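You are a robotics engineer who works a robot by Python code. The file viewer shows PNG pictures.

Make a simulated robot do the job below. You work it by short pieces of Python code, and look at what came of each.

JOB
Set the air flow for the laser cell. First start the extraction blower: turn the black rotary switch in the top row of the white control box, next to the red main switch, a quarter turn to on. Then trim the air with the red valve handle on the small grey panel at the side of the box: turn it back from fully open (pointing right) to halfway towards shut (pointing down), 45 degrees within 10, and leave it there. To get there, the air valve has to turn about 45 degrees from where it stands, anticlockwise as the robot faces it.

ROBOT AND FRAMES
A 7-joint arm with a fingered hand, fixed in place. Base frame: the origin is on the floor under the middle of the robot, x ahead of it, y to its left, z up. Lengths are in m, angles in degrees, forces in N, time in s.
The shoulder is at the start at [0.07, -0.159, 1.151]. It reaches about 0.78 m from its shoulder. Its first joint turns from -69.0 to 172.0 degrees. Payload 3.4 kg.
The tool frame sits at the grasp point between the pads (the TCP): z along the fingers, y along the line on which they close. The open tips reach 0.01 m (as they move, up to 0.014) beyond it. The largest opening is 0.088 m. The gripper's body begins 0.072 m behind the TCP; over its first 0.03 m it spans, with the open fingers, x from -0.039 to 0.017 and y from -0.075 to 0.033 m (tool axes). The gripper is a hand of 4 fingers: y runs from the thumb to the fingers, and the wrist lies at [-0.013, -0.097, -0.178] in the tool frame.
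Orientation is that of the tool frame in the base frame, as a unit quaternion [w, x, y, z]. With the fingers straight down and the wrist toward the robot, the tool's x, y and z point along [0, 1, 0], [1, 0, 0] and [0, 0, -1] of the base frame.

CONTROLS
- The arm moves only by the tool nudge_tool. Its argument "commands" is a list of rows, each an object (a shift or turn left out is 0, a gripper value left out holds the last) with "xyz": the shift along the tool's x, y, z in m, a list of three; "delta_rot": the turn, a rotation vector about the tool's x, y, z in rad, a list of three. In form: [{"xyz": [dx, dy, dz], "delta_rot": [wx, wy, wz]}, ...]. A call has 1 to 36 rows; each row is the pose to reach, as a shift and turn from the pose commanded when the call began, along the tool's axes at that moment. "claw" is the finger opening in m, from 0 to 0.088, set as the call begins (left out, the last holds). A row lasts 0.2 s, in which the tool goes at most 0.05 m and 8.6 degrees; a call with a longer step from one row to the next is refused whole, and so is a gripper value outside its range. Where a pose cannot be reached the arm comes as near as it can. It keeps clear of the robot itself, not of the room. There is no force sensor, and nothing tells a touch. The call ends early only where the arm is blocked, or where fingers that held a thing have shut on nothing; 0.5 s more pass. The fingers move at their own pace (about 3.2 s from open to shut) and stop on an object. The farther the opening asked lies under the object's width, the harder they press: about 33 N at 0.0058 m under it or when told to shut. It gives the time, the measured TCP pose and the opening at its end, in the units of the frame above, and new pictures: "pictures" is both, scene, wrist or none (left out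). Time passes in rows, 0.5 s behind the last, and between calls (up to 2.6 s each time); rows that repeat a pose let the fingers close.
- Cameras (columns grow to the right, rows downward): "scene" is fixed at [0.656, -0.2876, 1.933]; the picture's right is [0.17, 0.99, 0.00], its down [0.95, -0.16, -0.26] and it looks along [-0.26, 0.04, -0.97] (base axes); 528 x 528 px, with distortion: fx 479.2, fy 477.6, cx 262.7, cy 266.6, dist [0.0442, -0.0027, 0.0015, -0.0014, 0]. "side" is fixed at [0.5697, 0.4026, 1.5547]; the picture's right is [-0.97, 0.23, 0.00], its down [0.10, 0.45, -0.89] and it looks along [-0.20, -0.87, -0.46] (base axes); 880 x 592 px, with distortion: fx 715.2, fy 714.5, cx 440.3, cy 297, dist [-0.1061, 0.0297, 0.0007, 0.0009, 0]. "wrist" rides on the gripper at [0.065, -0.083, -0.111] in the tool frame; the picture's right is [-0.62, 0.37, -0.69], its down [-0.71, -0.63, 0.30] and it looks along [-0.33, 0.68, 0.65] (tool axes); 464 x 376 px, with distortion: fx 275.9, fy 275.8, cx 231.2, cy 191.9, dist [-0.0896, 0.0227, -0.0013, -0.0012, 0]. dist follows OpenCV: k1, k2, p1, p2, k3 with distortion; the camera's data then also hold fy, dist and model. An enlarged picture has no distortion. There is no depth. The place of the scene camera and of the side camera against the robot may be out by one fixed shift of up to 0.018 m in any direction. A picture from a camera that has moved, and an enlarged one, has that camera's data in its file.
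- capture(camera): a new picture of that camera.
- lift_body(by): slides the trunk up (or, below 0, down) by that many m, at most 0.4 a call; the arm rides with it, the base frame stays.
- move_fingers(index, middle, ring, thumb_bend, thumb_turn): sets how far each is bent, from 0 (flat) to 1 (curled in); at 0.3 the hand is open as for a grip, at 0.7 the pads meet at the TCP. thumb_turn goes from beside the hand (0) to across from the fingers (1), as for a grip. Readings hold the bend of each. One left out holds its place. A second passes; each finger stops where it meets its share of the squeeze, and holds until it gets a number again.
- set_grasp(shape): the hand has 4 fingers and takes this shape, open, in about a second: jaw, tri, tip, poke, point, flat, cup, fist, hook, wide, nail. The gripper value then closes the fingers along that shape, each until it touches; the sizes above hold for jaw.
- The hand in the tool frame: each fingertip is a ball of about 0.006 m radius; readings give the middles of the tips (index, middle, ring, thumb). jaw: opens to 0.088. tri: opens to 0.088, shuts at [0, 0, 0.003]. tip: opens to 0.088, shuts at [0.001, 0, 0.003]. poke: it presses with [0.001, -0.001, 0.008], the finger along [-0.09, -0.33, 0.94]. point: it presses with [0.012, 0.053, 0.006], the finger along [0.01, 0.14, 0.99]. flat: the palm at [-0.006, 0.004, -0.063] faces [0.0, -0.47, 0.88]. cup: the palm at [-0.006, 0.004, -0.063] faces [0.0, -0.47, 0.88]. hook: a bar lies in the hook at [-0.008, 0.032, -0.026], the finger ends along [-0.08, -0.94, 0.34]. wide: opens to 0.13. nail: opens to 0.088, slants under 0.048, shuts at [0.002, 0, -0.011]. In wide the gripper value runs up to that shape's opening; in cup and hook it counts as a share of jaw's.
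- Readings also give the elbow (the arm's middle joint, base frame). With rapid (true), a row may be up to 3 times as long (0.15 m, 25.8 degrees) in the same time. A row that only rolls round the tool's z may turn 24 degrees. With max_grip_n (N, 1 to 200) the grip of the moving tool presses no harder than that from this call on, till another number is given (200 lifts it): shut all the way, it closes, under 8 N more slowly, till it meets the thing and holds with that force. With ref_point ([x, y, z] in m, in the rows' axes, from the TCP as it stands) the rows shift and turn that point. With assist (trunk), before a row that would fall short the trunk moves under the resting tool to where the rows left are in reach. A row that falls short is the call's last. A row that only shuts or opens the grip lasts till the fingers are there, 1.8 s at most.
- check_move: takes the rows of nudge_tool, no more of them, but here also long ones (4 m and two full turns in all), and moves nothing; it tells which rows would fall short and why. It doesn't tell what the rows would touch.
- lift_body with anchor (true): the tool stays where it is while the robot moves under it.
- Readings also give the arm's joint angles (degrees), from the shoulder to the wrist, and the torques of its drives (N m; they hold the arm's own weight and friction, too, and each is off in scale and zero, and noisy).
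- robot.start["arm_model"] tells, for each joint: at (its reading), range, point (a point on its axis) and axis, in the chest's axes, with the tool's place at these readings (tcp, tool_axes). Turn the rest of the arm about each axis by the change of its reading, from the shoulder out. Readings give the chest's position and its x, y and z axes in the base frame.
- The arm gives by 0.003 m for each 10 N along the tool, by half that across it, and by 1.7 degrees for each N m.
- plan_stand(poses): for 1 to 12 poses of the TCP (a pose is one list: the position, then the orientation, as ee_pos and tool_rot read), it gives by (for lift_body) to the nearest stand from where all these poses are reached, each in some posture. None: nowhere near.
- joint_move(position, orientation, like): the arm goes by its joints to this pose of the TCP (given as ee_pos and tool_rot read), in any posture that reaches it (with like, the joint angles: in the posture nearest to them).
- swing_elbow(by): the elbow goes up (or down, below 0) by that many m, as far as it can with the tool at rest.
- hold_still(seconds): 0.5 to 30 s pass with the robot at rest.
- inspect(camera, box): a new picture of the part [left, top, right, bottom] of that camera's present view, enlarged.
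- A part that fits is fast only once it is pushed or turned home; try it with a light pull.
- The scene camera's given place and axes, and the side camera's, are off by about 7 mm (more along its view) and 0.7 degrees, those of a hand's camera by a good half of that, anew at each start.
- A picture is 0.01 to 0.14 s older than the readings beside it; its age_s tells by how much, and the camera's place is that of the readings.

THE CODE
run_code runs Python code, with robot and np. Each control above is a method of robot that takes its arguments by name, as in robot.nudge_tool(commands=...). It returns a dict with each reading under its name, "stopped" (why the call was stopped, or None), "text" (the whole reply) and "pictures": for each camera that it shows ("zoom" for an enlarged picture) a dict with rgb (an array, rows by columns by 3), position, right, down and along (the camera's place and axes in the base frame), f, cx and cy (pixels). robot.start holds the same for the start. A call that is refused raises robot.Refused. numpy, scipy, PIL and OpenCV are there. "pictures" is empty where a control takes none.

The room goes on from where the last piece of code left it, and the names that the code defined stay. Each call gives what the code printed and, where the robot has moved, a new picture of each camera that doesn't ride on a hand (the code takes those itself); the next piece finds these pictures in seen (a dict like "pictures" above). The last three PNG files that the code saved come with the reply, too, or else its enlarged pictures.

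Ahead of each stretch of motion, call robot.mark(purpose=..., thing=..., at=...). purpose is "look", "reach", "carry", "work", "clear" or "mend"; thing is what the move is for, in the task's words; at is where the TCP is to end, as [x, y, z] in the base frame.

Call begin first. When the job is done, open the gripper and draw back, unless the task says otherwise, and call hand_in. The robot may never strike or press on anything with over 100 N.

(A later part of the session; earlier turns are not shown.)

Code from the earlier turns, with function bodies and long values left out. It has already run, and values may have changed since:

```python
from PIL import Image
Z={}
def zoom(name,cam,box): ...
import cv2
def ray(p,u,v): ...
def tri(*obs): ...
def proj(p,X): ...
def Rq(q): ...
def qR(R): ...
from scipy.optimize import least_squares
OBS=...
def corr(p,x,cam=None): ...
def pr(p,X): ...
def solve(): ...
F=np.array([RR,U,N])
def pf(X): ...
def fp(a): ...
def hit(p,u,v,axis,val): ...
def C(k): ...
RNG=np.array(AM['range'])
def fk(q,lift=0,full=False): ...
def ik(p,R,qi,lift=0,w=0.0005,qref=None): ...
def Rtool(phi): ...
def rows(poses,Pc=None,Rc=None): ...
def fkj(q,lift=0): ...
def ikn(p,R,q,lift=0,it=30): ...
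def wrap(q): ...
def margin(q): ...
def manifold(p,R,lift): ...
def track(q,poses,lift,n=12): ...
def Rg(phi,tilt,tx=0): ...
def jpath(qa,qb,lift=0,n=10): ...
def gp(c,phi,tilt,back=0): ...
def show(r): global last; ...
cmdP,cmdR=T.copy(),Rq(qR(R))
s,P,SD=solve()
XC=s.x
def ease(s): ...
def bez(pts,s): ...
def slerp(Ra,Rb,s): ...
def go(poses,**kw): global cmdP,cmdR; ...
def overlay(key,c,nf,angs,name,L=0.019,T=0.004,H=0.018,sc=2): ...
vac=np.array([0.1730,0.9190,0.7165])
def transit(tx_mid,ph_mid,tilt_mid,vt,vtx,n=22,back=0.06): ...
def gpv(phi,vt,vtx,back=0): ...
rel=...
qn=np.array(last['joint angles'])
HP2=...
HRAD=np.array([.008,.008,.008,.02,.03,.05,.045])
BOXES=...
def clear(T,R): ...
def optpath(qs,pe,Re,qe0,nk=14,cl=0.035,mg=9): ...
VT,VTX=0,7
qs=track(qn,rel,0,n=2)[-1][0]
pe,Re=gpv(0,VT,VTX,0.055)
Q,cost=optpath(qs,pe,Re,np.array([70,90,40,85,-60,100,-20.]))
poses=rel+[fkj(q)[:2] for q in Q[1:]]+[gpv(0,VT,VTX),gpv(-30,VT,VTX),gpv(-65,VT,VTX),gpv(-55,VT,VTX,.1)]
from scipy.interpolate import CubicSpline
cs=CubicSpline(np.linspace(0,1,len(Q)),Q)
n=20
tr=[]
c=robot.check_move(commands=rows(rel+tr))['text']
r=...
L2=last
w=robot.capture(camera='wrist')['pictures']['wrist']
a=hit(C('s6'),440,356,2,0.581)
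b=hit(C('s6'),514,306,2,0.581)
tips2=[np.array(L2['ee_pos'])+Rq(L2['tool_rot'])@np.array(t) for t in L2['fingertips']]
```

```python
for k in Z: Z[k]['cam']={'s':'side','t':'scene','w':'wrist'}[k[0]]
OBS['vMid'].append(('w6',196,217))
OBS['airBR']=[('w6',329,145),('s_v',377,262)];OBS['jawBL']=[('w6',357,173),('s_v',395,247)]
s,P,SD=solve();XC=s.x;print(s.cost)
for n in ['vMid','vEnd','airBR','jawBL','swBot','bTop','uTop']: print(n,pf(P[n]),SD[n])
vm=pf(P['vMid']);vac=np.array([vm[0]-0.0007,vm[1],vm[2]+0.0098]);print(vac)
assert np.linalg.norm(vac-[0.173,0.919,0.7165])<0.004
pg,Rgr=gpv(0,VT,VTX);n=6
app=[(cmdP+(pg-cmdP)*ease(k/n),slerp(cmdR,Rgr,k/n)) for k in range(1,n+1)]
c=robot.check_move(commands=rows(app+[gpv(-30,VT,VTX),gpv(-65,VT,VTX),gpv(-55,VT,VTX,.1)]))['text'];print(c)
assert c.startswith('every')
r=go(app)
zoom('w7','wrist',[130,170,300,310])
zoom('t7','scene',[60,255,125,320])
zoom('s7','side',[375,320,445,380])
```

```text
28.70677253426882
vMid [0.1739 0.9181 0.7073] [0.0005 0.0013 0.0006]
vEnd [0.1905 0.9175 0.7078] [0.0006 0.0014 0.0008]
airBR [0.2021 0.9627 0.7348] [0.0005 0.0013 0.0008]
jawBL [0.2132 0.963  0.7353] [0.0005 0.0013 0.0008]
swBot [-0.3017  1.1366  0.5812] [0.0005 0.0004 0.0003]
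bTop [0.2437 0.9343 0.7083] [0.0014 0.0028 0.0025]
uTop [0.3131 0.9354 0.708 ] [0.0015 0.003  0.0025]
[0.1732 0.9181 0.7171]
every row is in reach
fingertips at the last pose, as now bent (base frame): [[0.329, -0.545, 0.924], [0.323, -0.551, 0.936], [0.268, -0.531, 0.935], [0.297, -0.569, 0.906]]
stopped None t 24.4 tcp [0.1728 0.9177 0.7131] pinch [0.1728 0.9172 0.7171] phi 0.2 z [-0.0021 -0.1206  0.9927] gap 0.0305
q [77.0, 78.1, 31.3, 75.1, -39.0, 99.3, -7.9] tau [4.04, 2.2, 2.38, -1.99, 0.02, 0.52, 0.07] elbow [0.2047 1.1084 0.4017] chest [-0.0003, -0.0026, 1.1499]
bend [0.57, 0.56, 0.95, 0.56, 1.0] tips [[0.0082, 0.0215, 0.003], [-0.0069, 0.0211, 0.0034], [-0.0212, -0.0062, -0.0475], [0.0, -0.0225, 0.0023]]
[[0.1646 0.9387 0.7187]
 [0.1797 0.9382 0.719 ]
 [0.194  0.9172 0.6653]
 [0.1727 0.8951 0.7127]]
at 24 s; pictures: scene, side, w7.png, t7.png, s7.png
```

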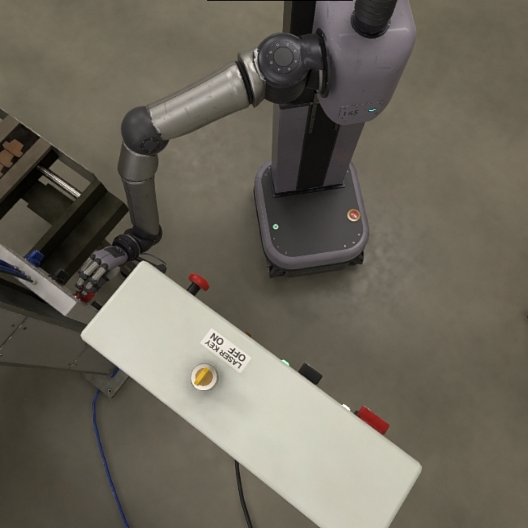

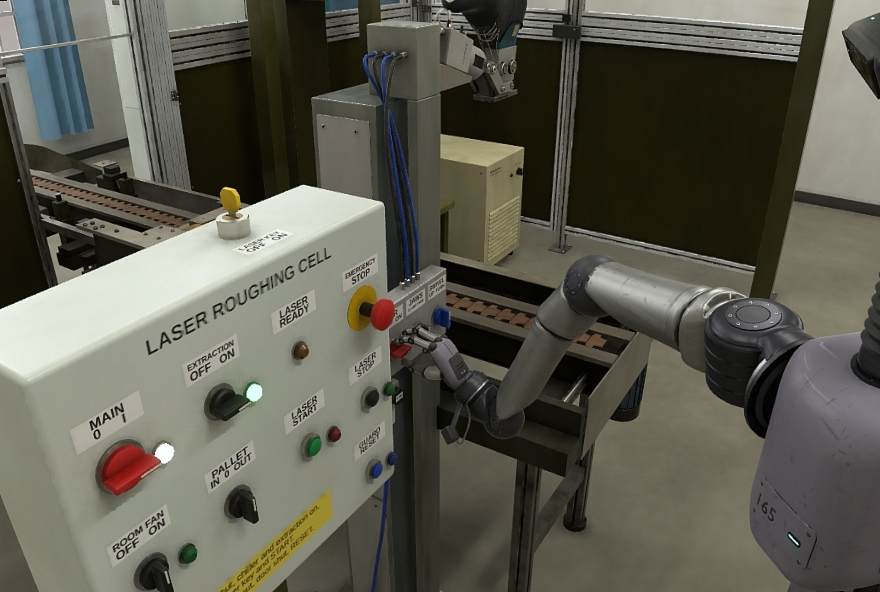

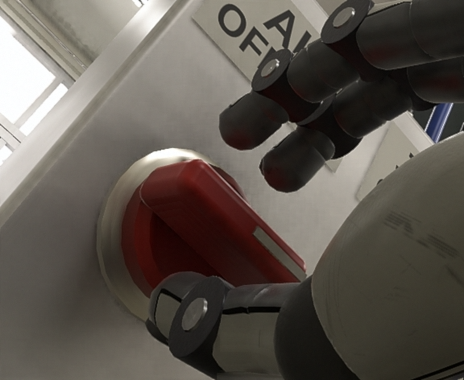

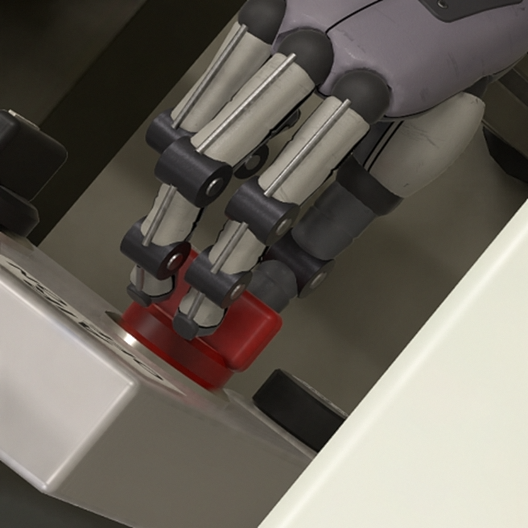

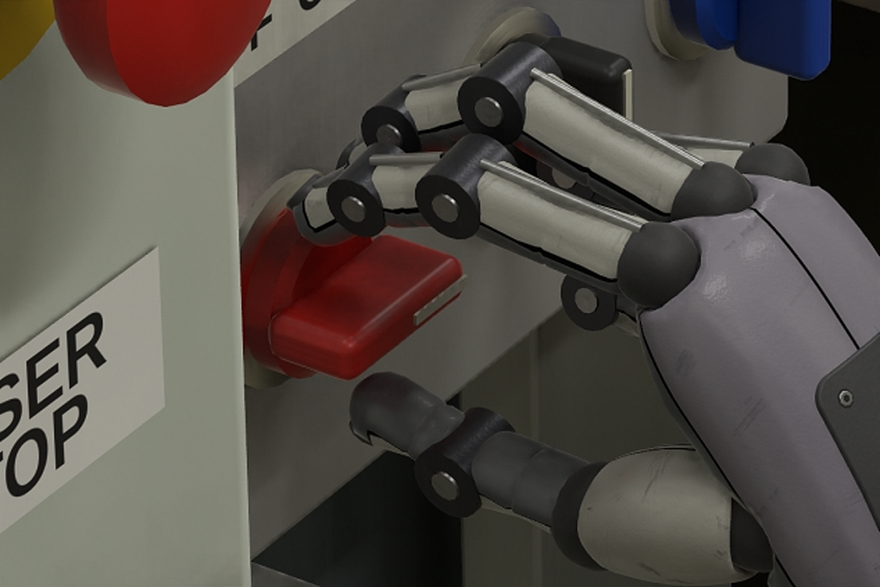

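```python
robot.mark(purpose='work',thing='red air valve handle',at=[float(v) for v in gpv(-52,VT,VTX)[0]])
r=go([gpv(0,VT,VTX)]*2,claw=0.0)
zoom('w8','wrist',[130,170,300,310])
if r['stopped'] is None and r['finger_gap']<0.008:
    r=go([gpv(-53*(0.35*k/11+0.65*ease(k/11)),VT,VTX) for k in range(1,12)])
zoom('w9','wrist',[130,170,300,310])
zoom('s9','side',[375,320,445,380])
overlay('w8',vac,0.7083,[90],'o3.png')
overlay('w9',vac,0.7083,[45,55],'o4.png')
overlay('s9',vac,0.7083,[45,55],'o5.png',sc=1)
```

```text
stopped None t 26.7 tcp [0.1705 0.9167 0.7141] pinch [0.1705 0.9162 0.7181] phi 0.2 z [-0.0021 -0.1268  0.9919] gap 0.0057
q [76.9, 78.0, 31.3, 75.0, -38.9, 99.4, -7.9] tau [5.32, 3.78, 2.84, -3.34, 0.25, 1.49, 0.02] elbow [0.2047 1.1084 0.4017] chest [-0.0005, -0.0031, 1.1497]
bend [0.7, 0.71, 1.0, 0.66, 1.0] tips [[0.005, 0.0055, 0.0036], [-0.0074, 0.0064, 0.0014], [-0.0207, -0.0068, -0.0534], [-0.0009, -0.01, 0.002]]
[[0.1655 0.9217 0.7184]
 [0.1779 0.9228 0.7163]
 [0.1913 0.9167 0.6603]
 [0.1714 0.9065 0.7148]]
stopped None t 29.4 tcp [0.173  0.9161 0.7141] pinch [0.1734 0.9158 0.7181] phi -53.0 z [ 0.0925 -0.071   0.9932] gap 0.0041
q [85.3, 92.7, 33.5, 77.2, -75.7, 76.6, -52.7] tau [3.98, 2.69, 5.0, -3.84, 0.72, 2.08, -0.26] elbow [0.2631 1.1264 0.3611] chest [-0.0004, -0.0034, 1.1501]
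bend [0.7, 0.71, 1.0, 0.66, 1.0] tips [[0.0068, 0.0059, 0.0034], [-0.007, 0.0056, 0.0011], [-0.0208, -0.0041, -0.0569], [0.0012, -0.0081, 0.0016]]
[[0.1646 0.914  0.7182]
 [0.1729 0.925  0.7159]
 [0.1836 0.9343 0.6571]
 [0.1789 0.9102 0.7148]]
at 29 s; pictures: scene, side, o3.png, o4.png, o5.png
```

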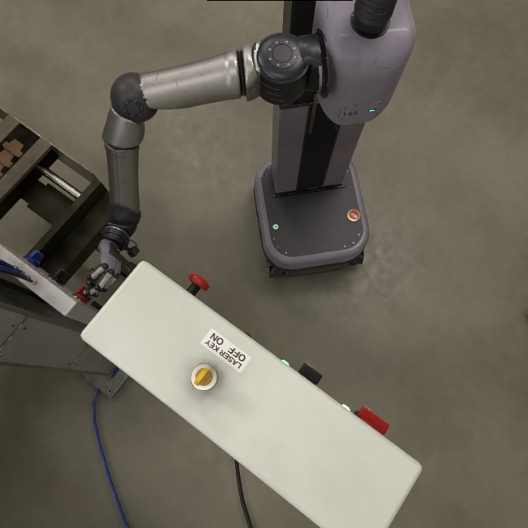

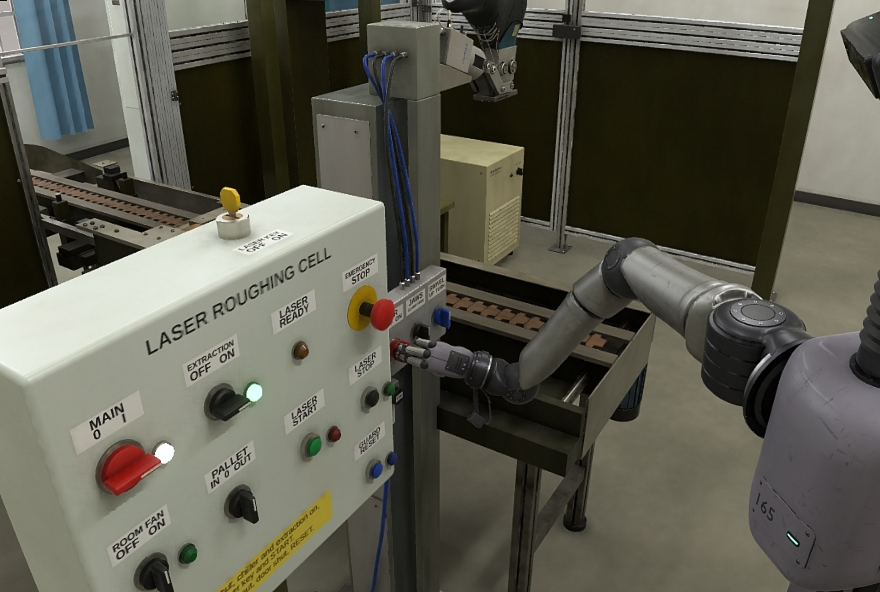

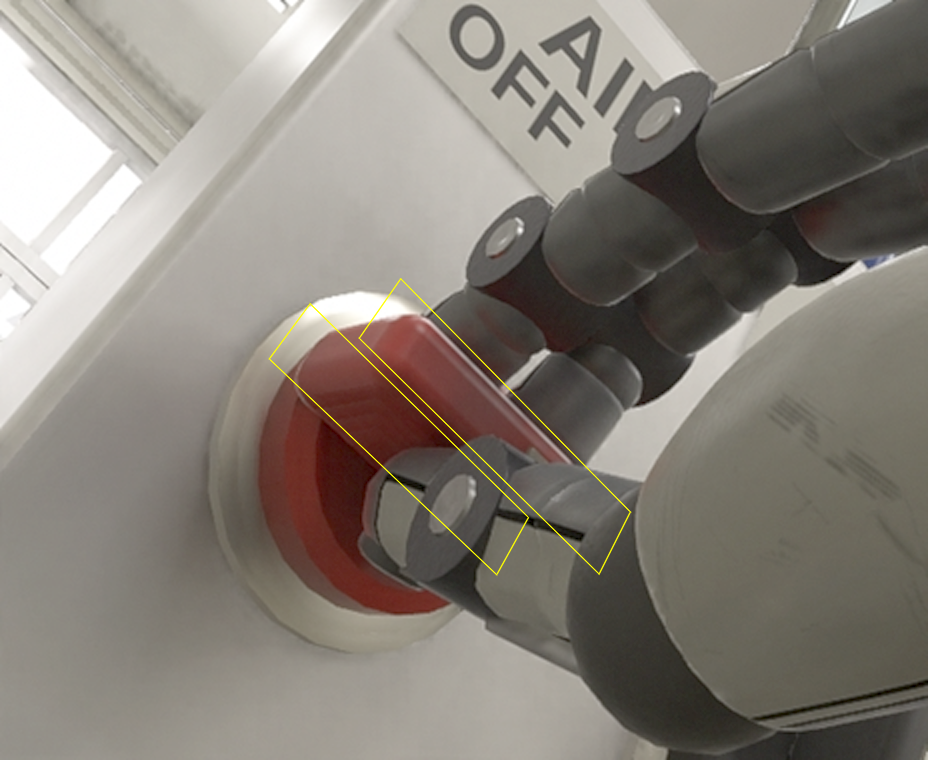

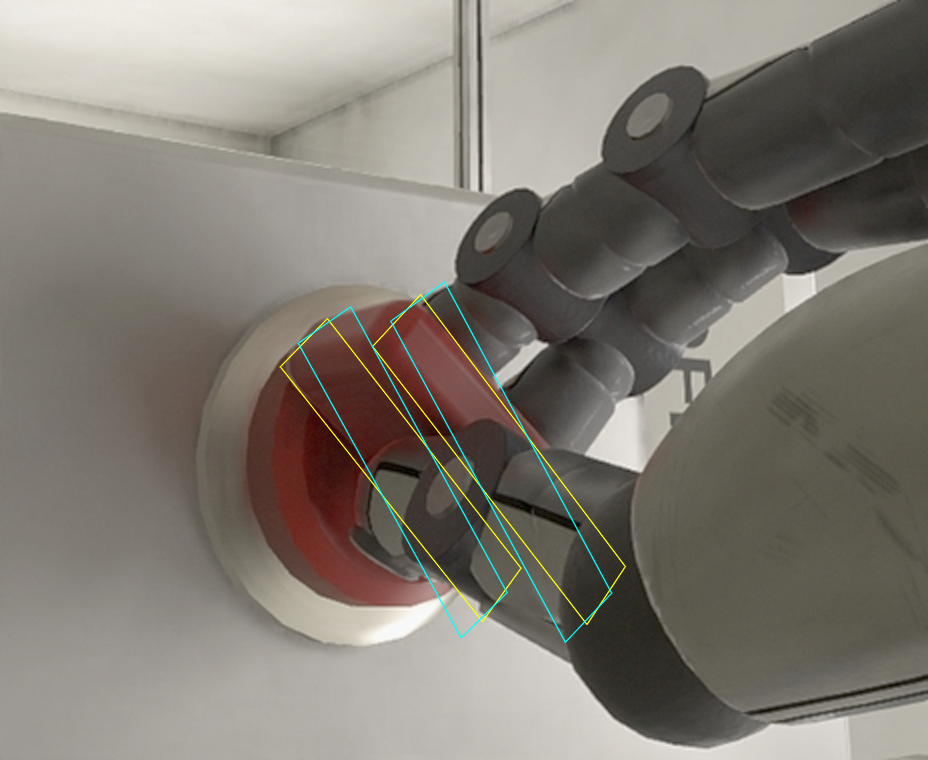

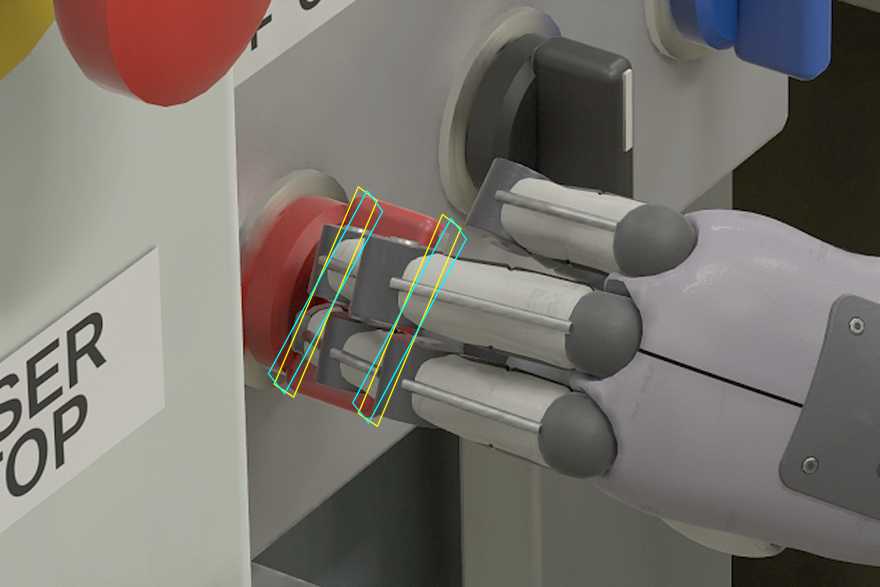

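```python
zoom('w10','wrist',[168,215,246,278])
zoom('t10','scene',[60,268,112,320])
zoom('s10','side',[380,328,425,370])
for k in ('w10','s10'):
    im=Z[k]['rgb'];sc=2 if k[0]=='w' else 1
    Image.fromarray((255*(cv2.resize(np.ascontiguousarray(im),None,fx=sc,fy=sc,interpolation=cv2.INTER_CUBIC)/255.)**.6).astype(np.uint8)).save(k+'.png')
```

```text
at 29 s; pictures: t10.png, w10.png, s10.png
```

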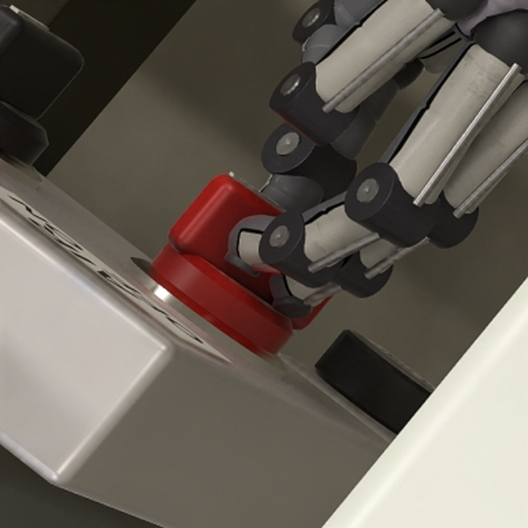

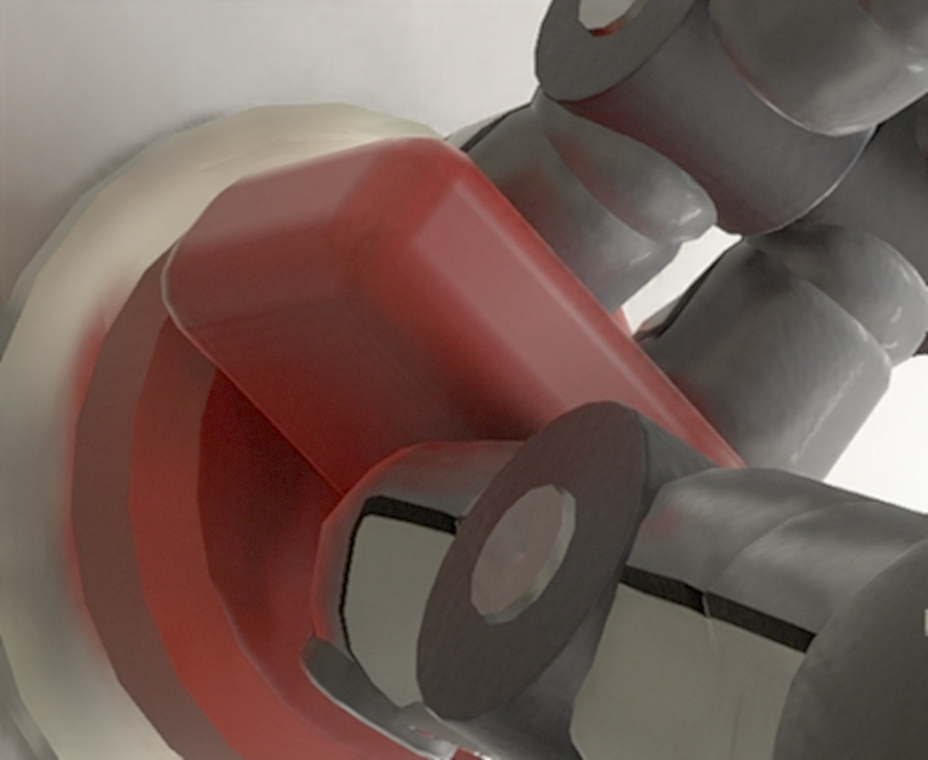

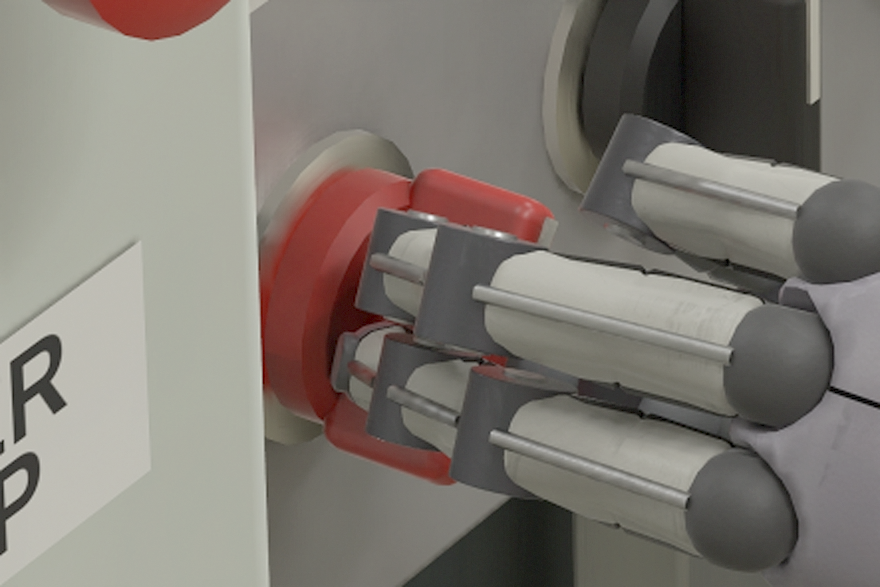

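```python
def ang(key,p1,p2,nn,sc=1):
    a=hit(C(key),p1[0]/sc,p1[1]/sc,2,nn);b=hit(C(key),p2[0]/sc,p2[1]/sc,2,nn);return round(float(np.degrees(np.arctan2(*(b-a)[:2]))),1),round(float(np.linalg.norm(b-a)),4)
print(ang('w10',(472,162),(746,465),.709,2),ang('w10',(186,334),(342,494),.726,2))
print('before',ang('w8',(428,318),(572,464),.709,2),ang('s_v2',(511,345),(583,289),.7073))
c0=np.array([511,345])-np.array([72,-56])*0.7/16
print('side',ang('s10',c0,(555,222),.7073))
```

```text
(39.4, 0.0207) (39.0, 0.0116)
before (90.1, 0.0237) (90.1, 0.0158)
side (40.4, 0.0164)
at 29 s; pictures: none, as the robot has not moved
```

```python
r=go([gpv(a,VT,VTX) for a in (-50.5,-47,-44.5)])
zoom('w11','wrist',[168,215,246,278])
zoom('s11','side',[380,328,425,370])
for k in ('w11','s11'):
    im=Z[k]['rgb'];sc=2 if k[0]=='w' else 1
    Image.fromarray((255*(cv2.resize(np.ascontiguousarray(im),None,fx=sc,fy=sc,interpolation=cv2.INTER_CUBIC)/255.)**.6).astype(np.uint8)).save(k+'.png')
out=[gpv(-44.5,VT,VTX)]+[gpv(-44.5,VT,VTX,0.13*ease(k/9)) for k in range(1,10)]
print(robot.check_move(commands=rows(out))['text'])
```

```text
stopped None t 30.6 tcp [0.1732 0.9161 0.7141] pinch [0.1735 0.9158 0.7181] phi -44.8 z [ 0.0827 -0.0874  0.9927] gap 0.0038
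q [84.2, 89.5, 31.2, 76.1, -69.5, 82.3, -45.8] tau [4.15, 3.11, 4.27, -3.91, 0.81, 1.95, -0.13] elbow [0.2487 1.1261 0.3691] chest [-0.0004, -0.0031, 1.1501]
bend [0.7, 0.71, 1.0, 0.66, 1.0] tips [[0.0068, 0.0059, 0.0034], [-0.007, 0.0056, 0.0011], [-0.0208, -0.0041, -0.0569], [0.0, -0.0094, 0.0021]]
[[0.1645 0.9152 0.7182]
 [0.1743 0.9249 0.7159]
 [0.1861 0.9328 0.6572]
 [0.1799 0.9093 0.7151]]
every row is in reach
fingertips at the last pose, as now bent (base frame): [[0.298, -0.532, 0.918], [0.29, -0.537, 0.928], [0.24, -0.505, 0.935], [0.285, -0.54, 0.912]]
at 31 s; pictures: scene, side, w11.png, s11.png
```

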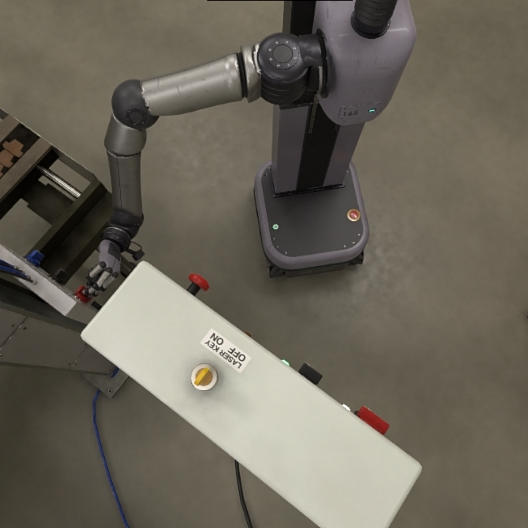

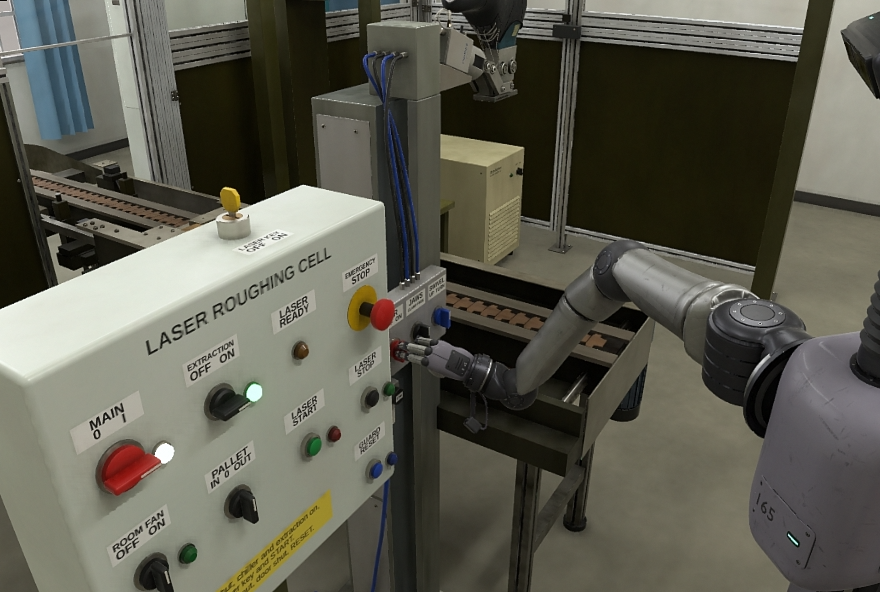

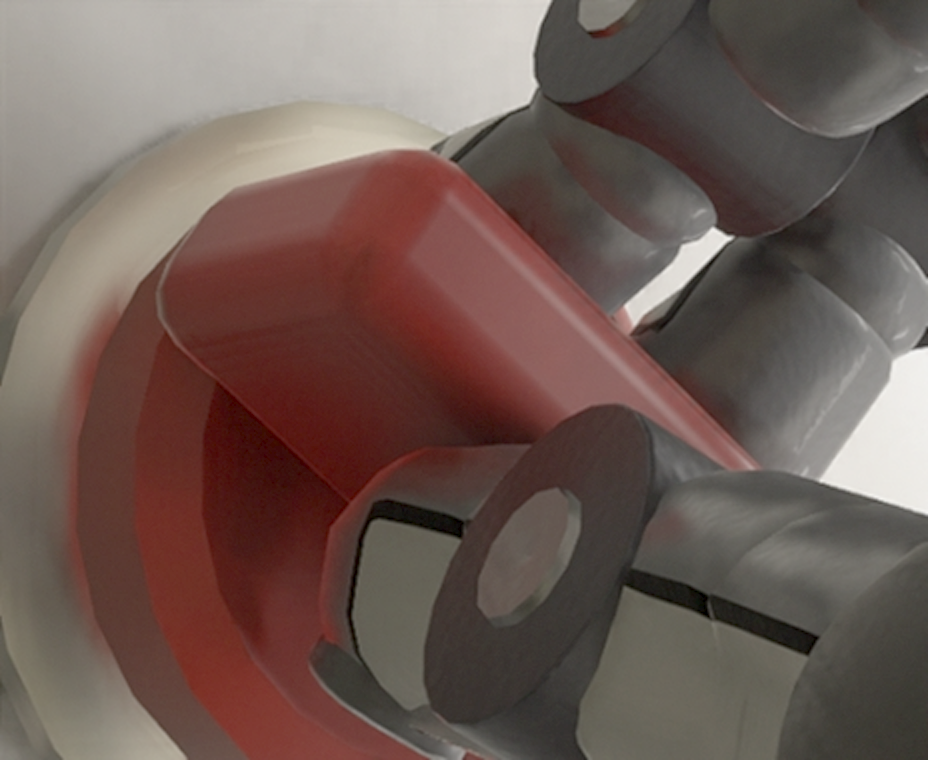

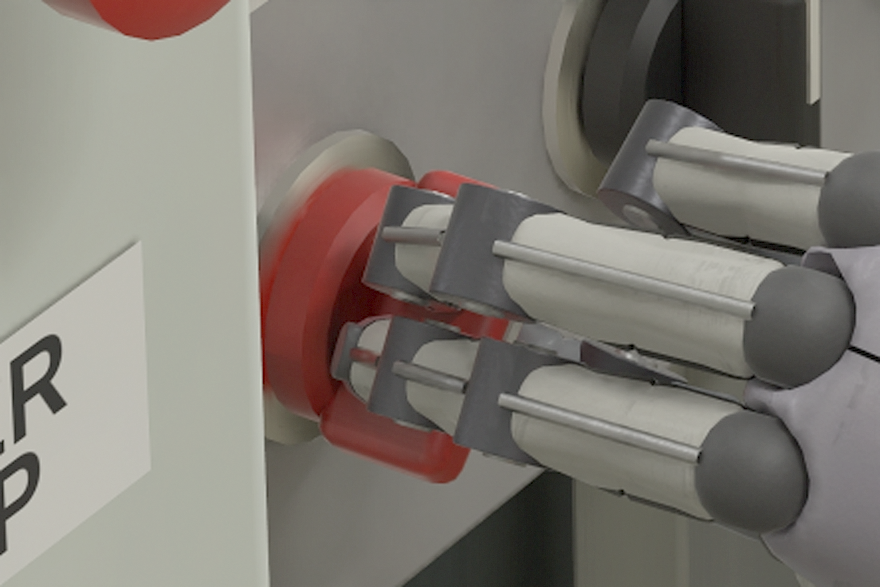

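```python
a1=ang('w11',(460,170),(760,468),.709,2);a2=ang('w11',(186,352),(350,501),.726,2);print(a1,a2)
assert abs(a1[0]-45)<4
out=[gpv(-44.5,VT,VTX,b) for b in (0.0002,0.0005,0.0015,0.006,0.016,0.032,0.052,0.074,0.095,0.112,0.124,0.13)]
robot.mark(purpose='clear',thing='red air valve handle',at=[float(v) for v in out[-1][0]])
r=go(out,claw=0.08)
zoom('s12','side',[380,328,425,370])
zoom('s13','side',[360,270,470,380])
zoom('s14','side',[60,300,420,592])
```

```text
(44.4, 0.0218) (43.8, 0.0117)
stopped None t 34.7 tcp [0.1728 0.9181 0.583 ] pinch [0.1731 0.9177 0.587 ] phi -44.6 z [ 0.0831 -0.0875  0.9927] gap 0.0786
q [80.3, 109.7, 34.2, 103.8, -84.6, 87.0, -61.2] tau [-1.18, 2.07, 2.84, 0.4, -0.17, 0.72, 0.0] elbow [0.3107 1.1399 0.2951] chest [0.0004, -0.0018, 1.15]
bend [0.34, 0.34, 0.95, 0.34, 0.98] tips [[0.0061, 0.0455, 0.0029], [-0.0068, 0.0459, 0.0026], [-0.0208, -0.0056, -0.0468], [0.0001, -0.0467, 0.0025]]
[[0.1369 0.9457 0.5914]
 [0.1458 0.9551 0.5911]
 [0.1876 0.9329 0.5359]
 [0.2055 0.8848 0.5799]]
at 35 s; pictures: scene, side, s12.png, s13.png, s14.png
```

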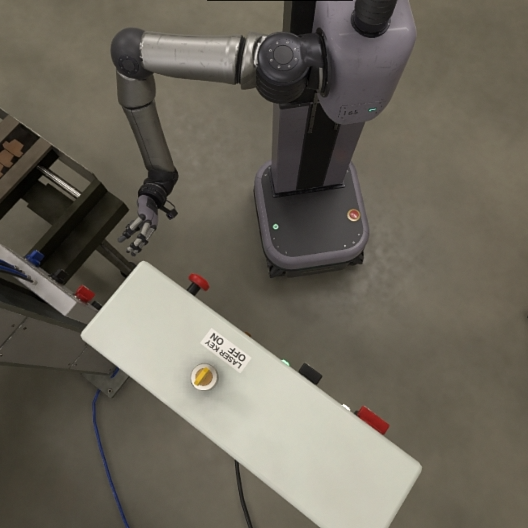

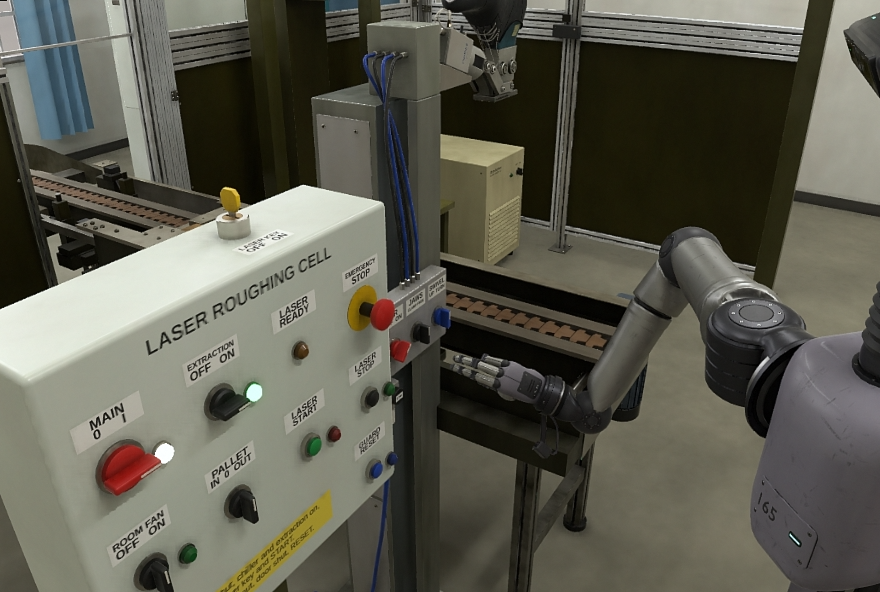

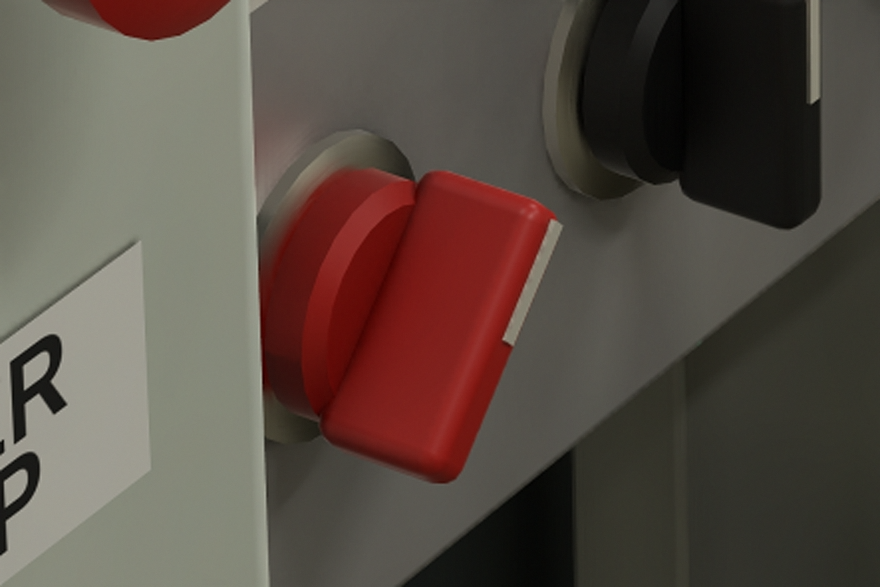

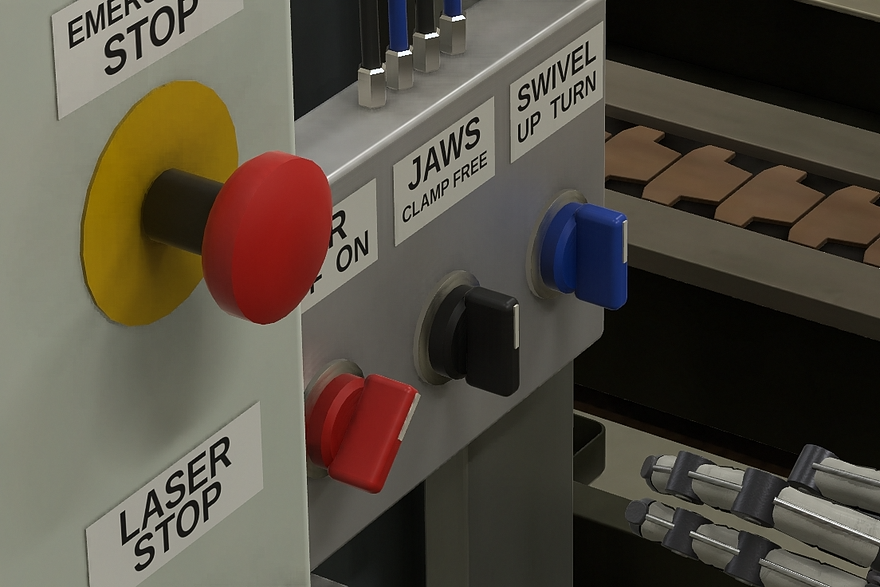

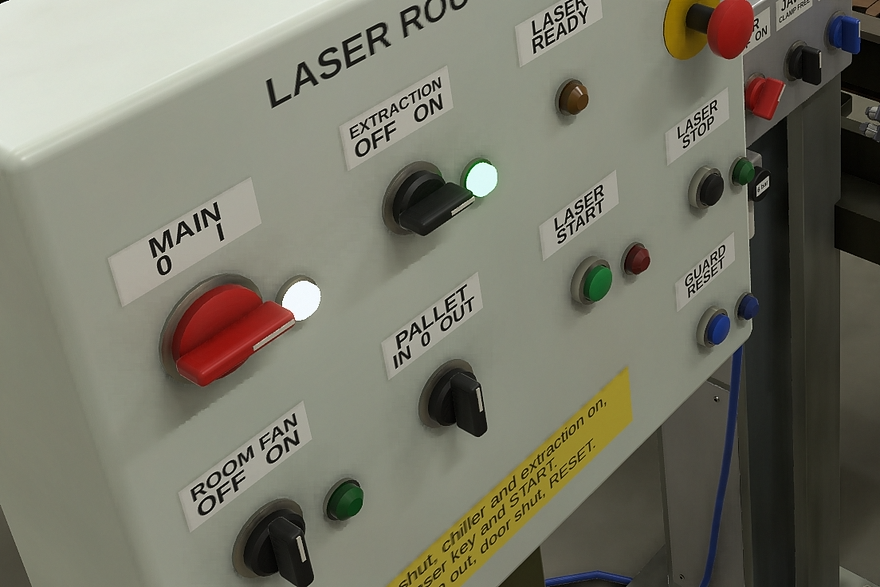

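```python
print(90-ang('s12',(511,345),(560,224),.7073)[0])
```

```text
46.7
at 35 s; pictures: none, as the robot has not moved
```

Request:
hand_in()

```text
Handed in.
```

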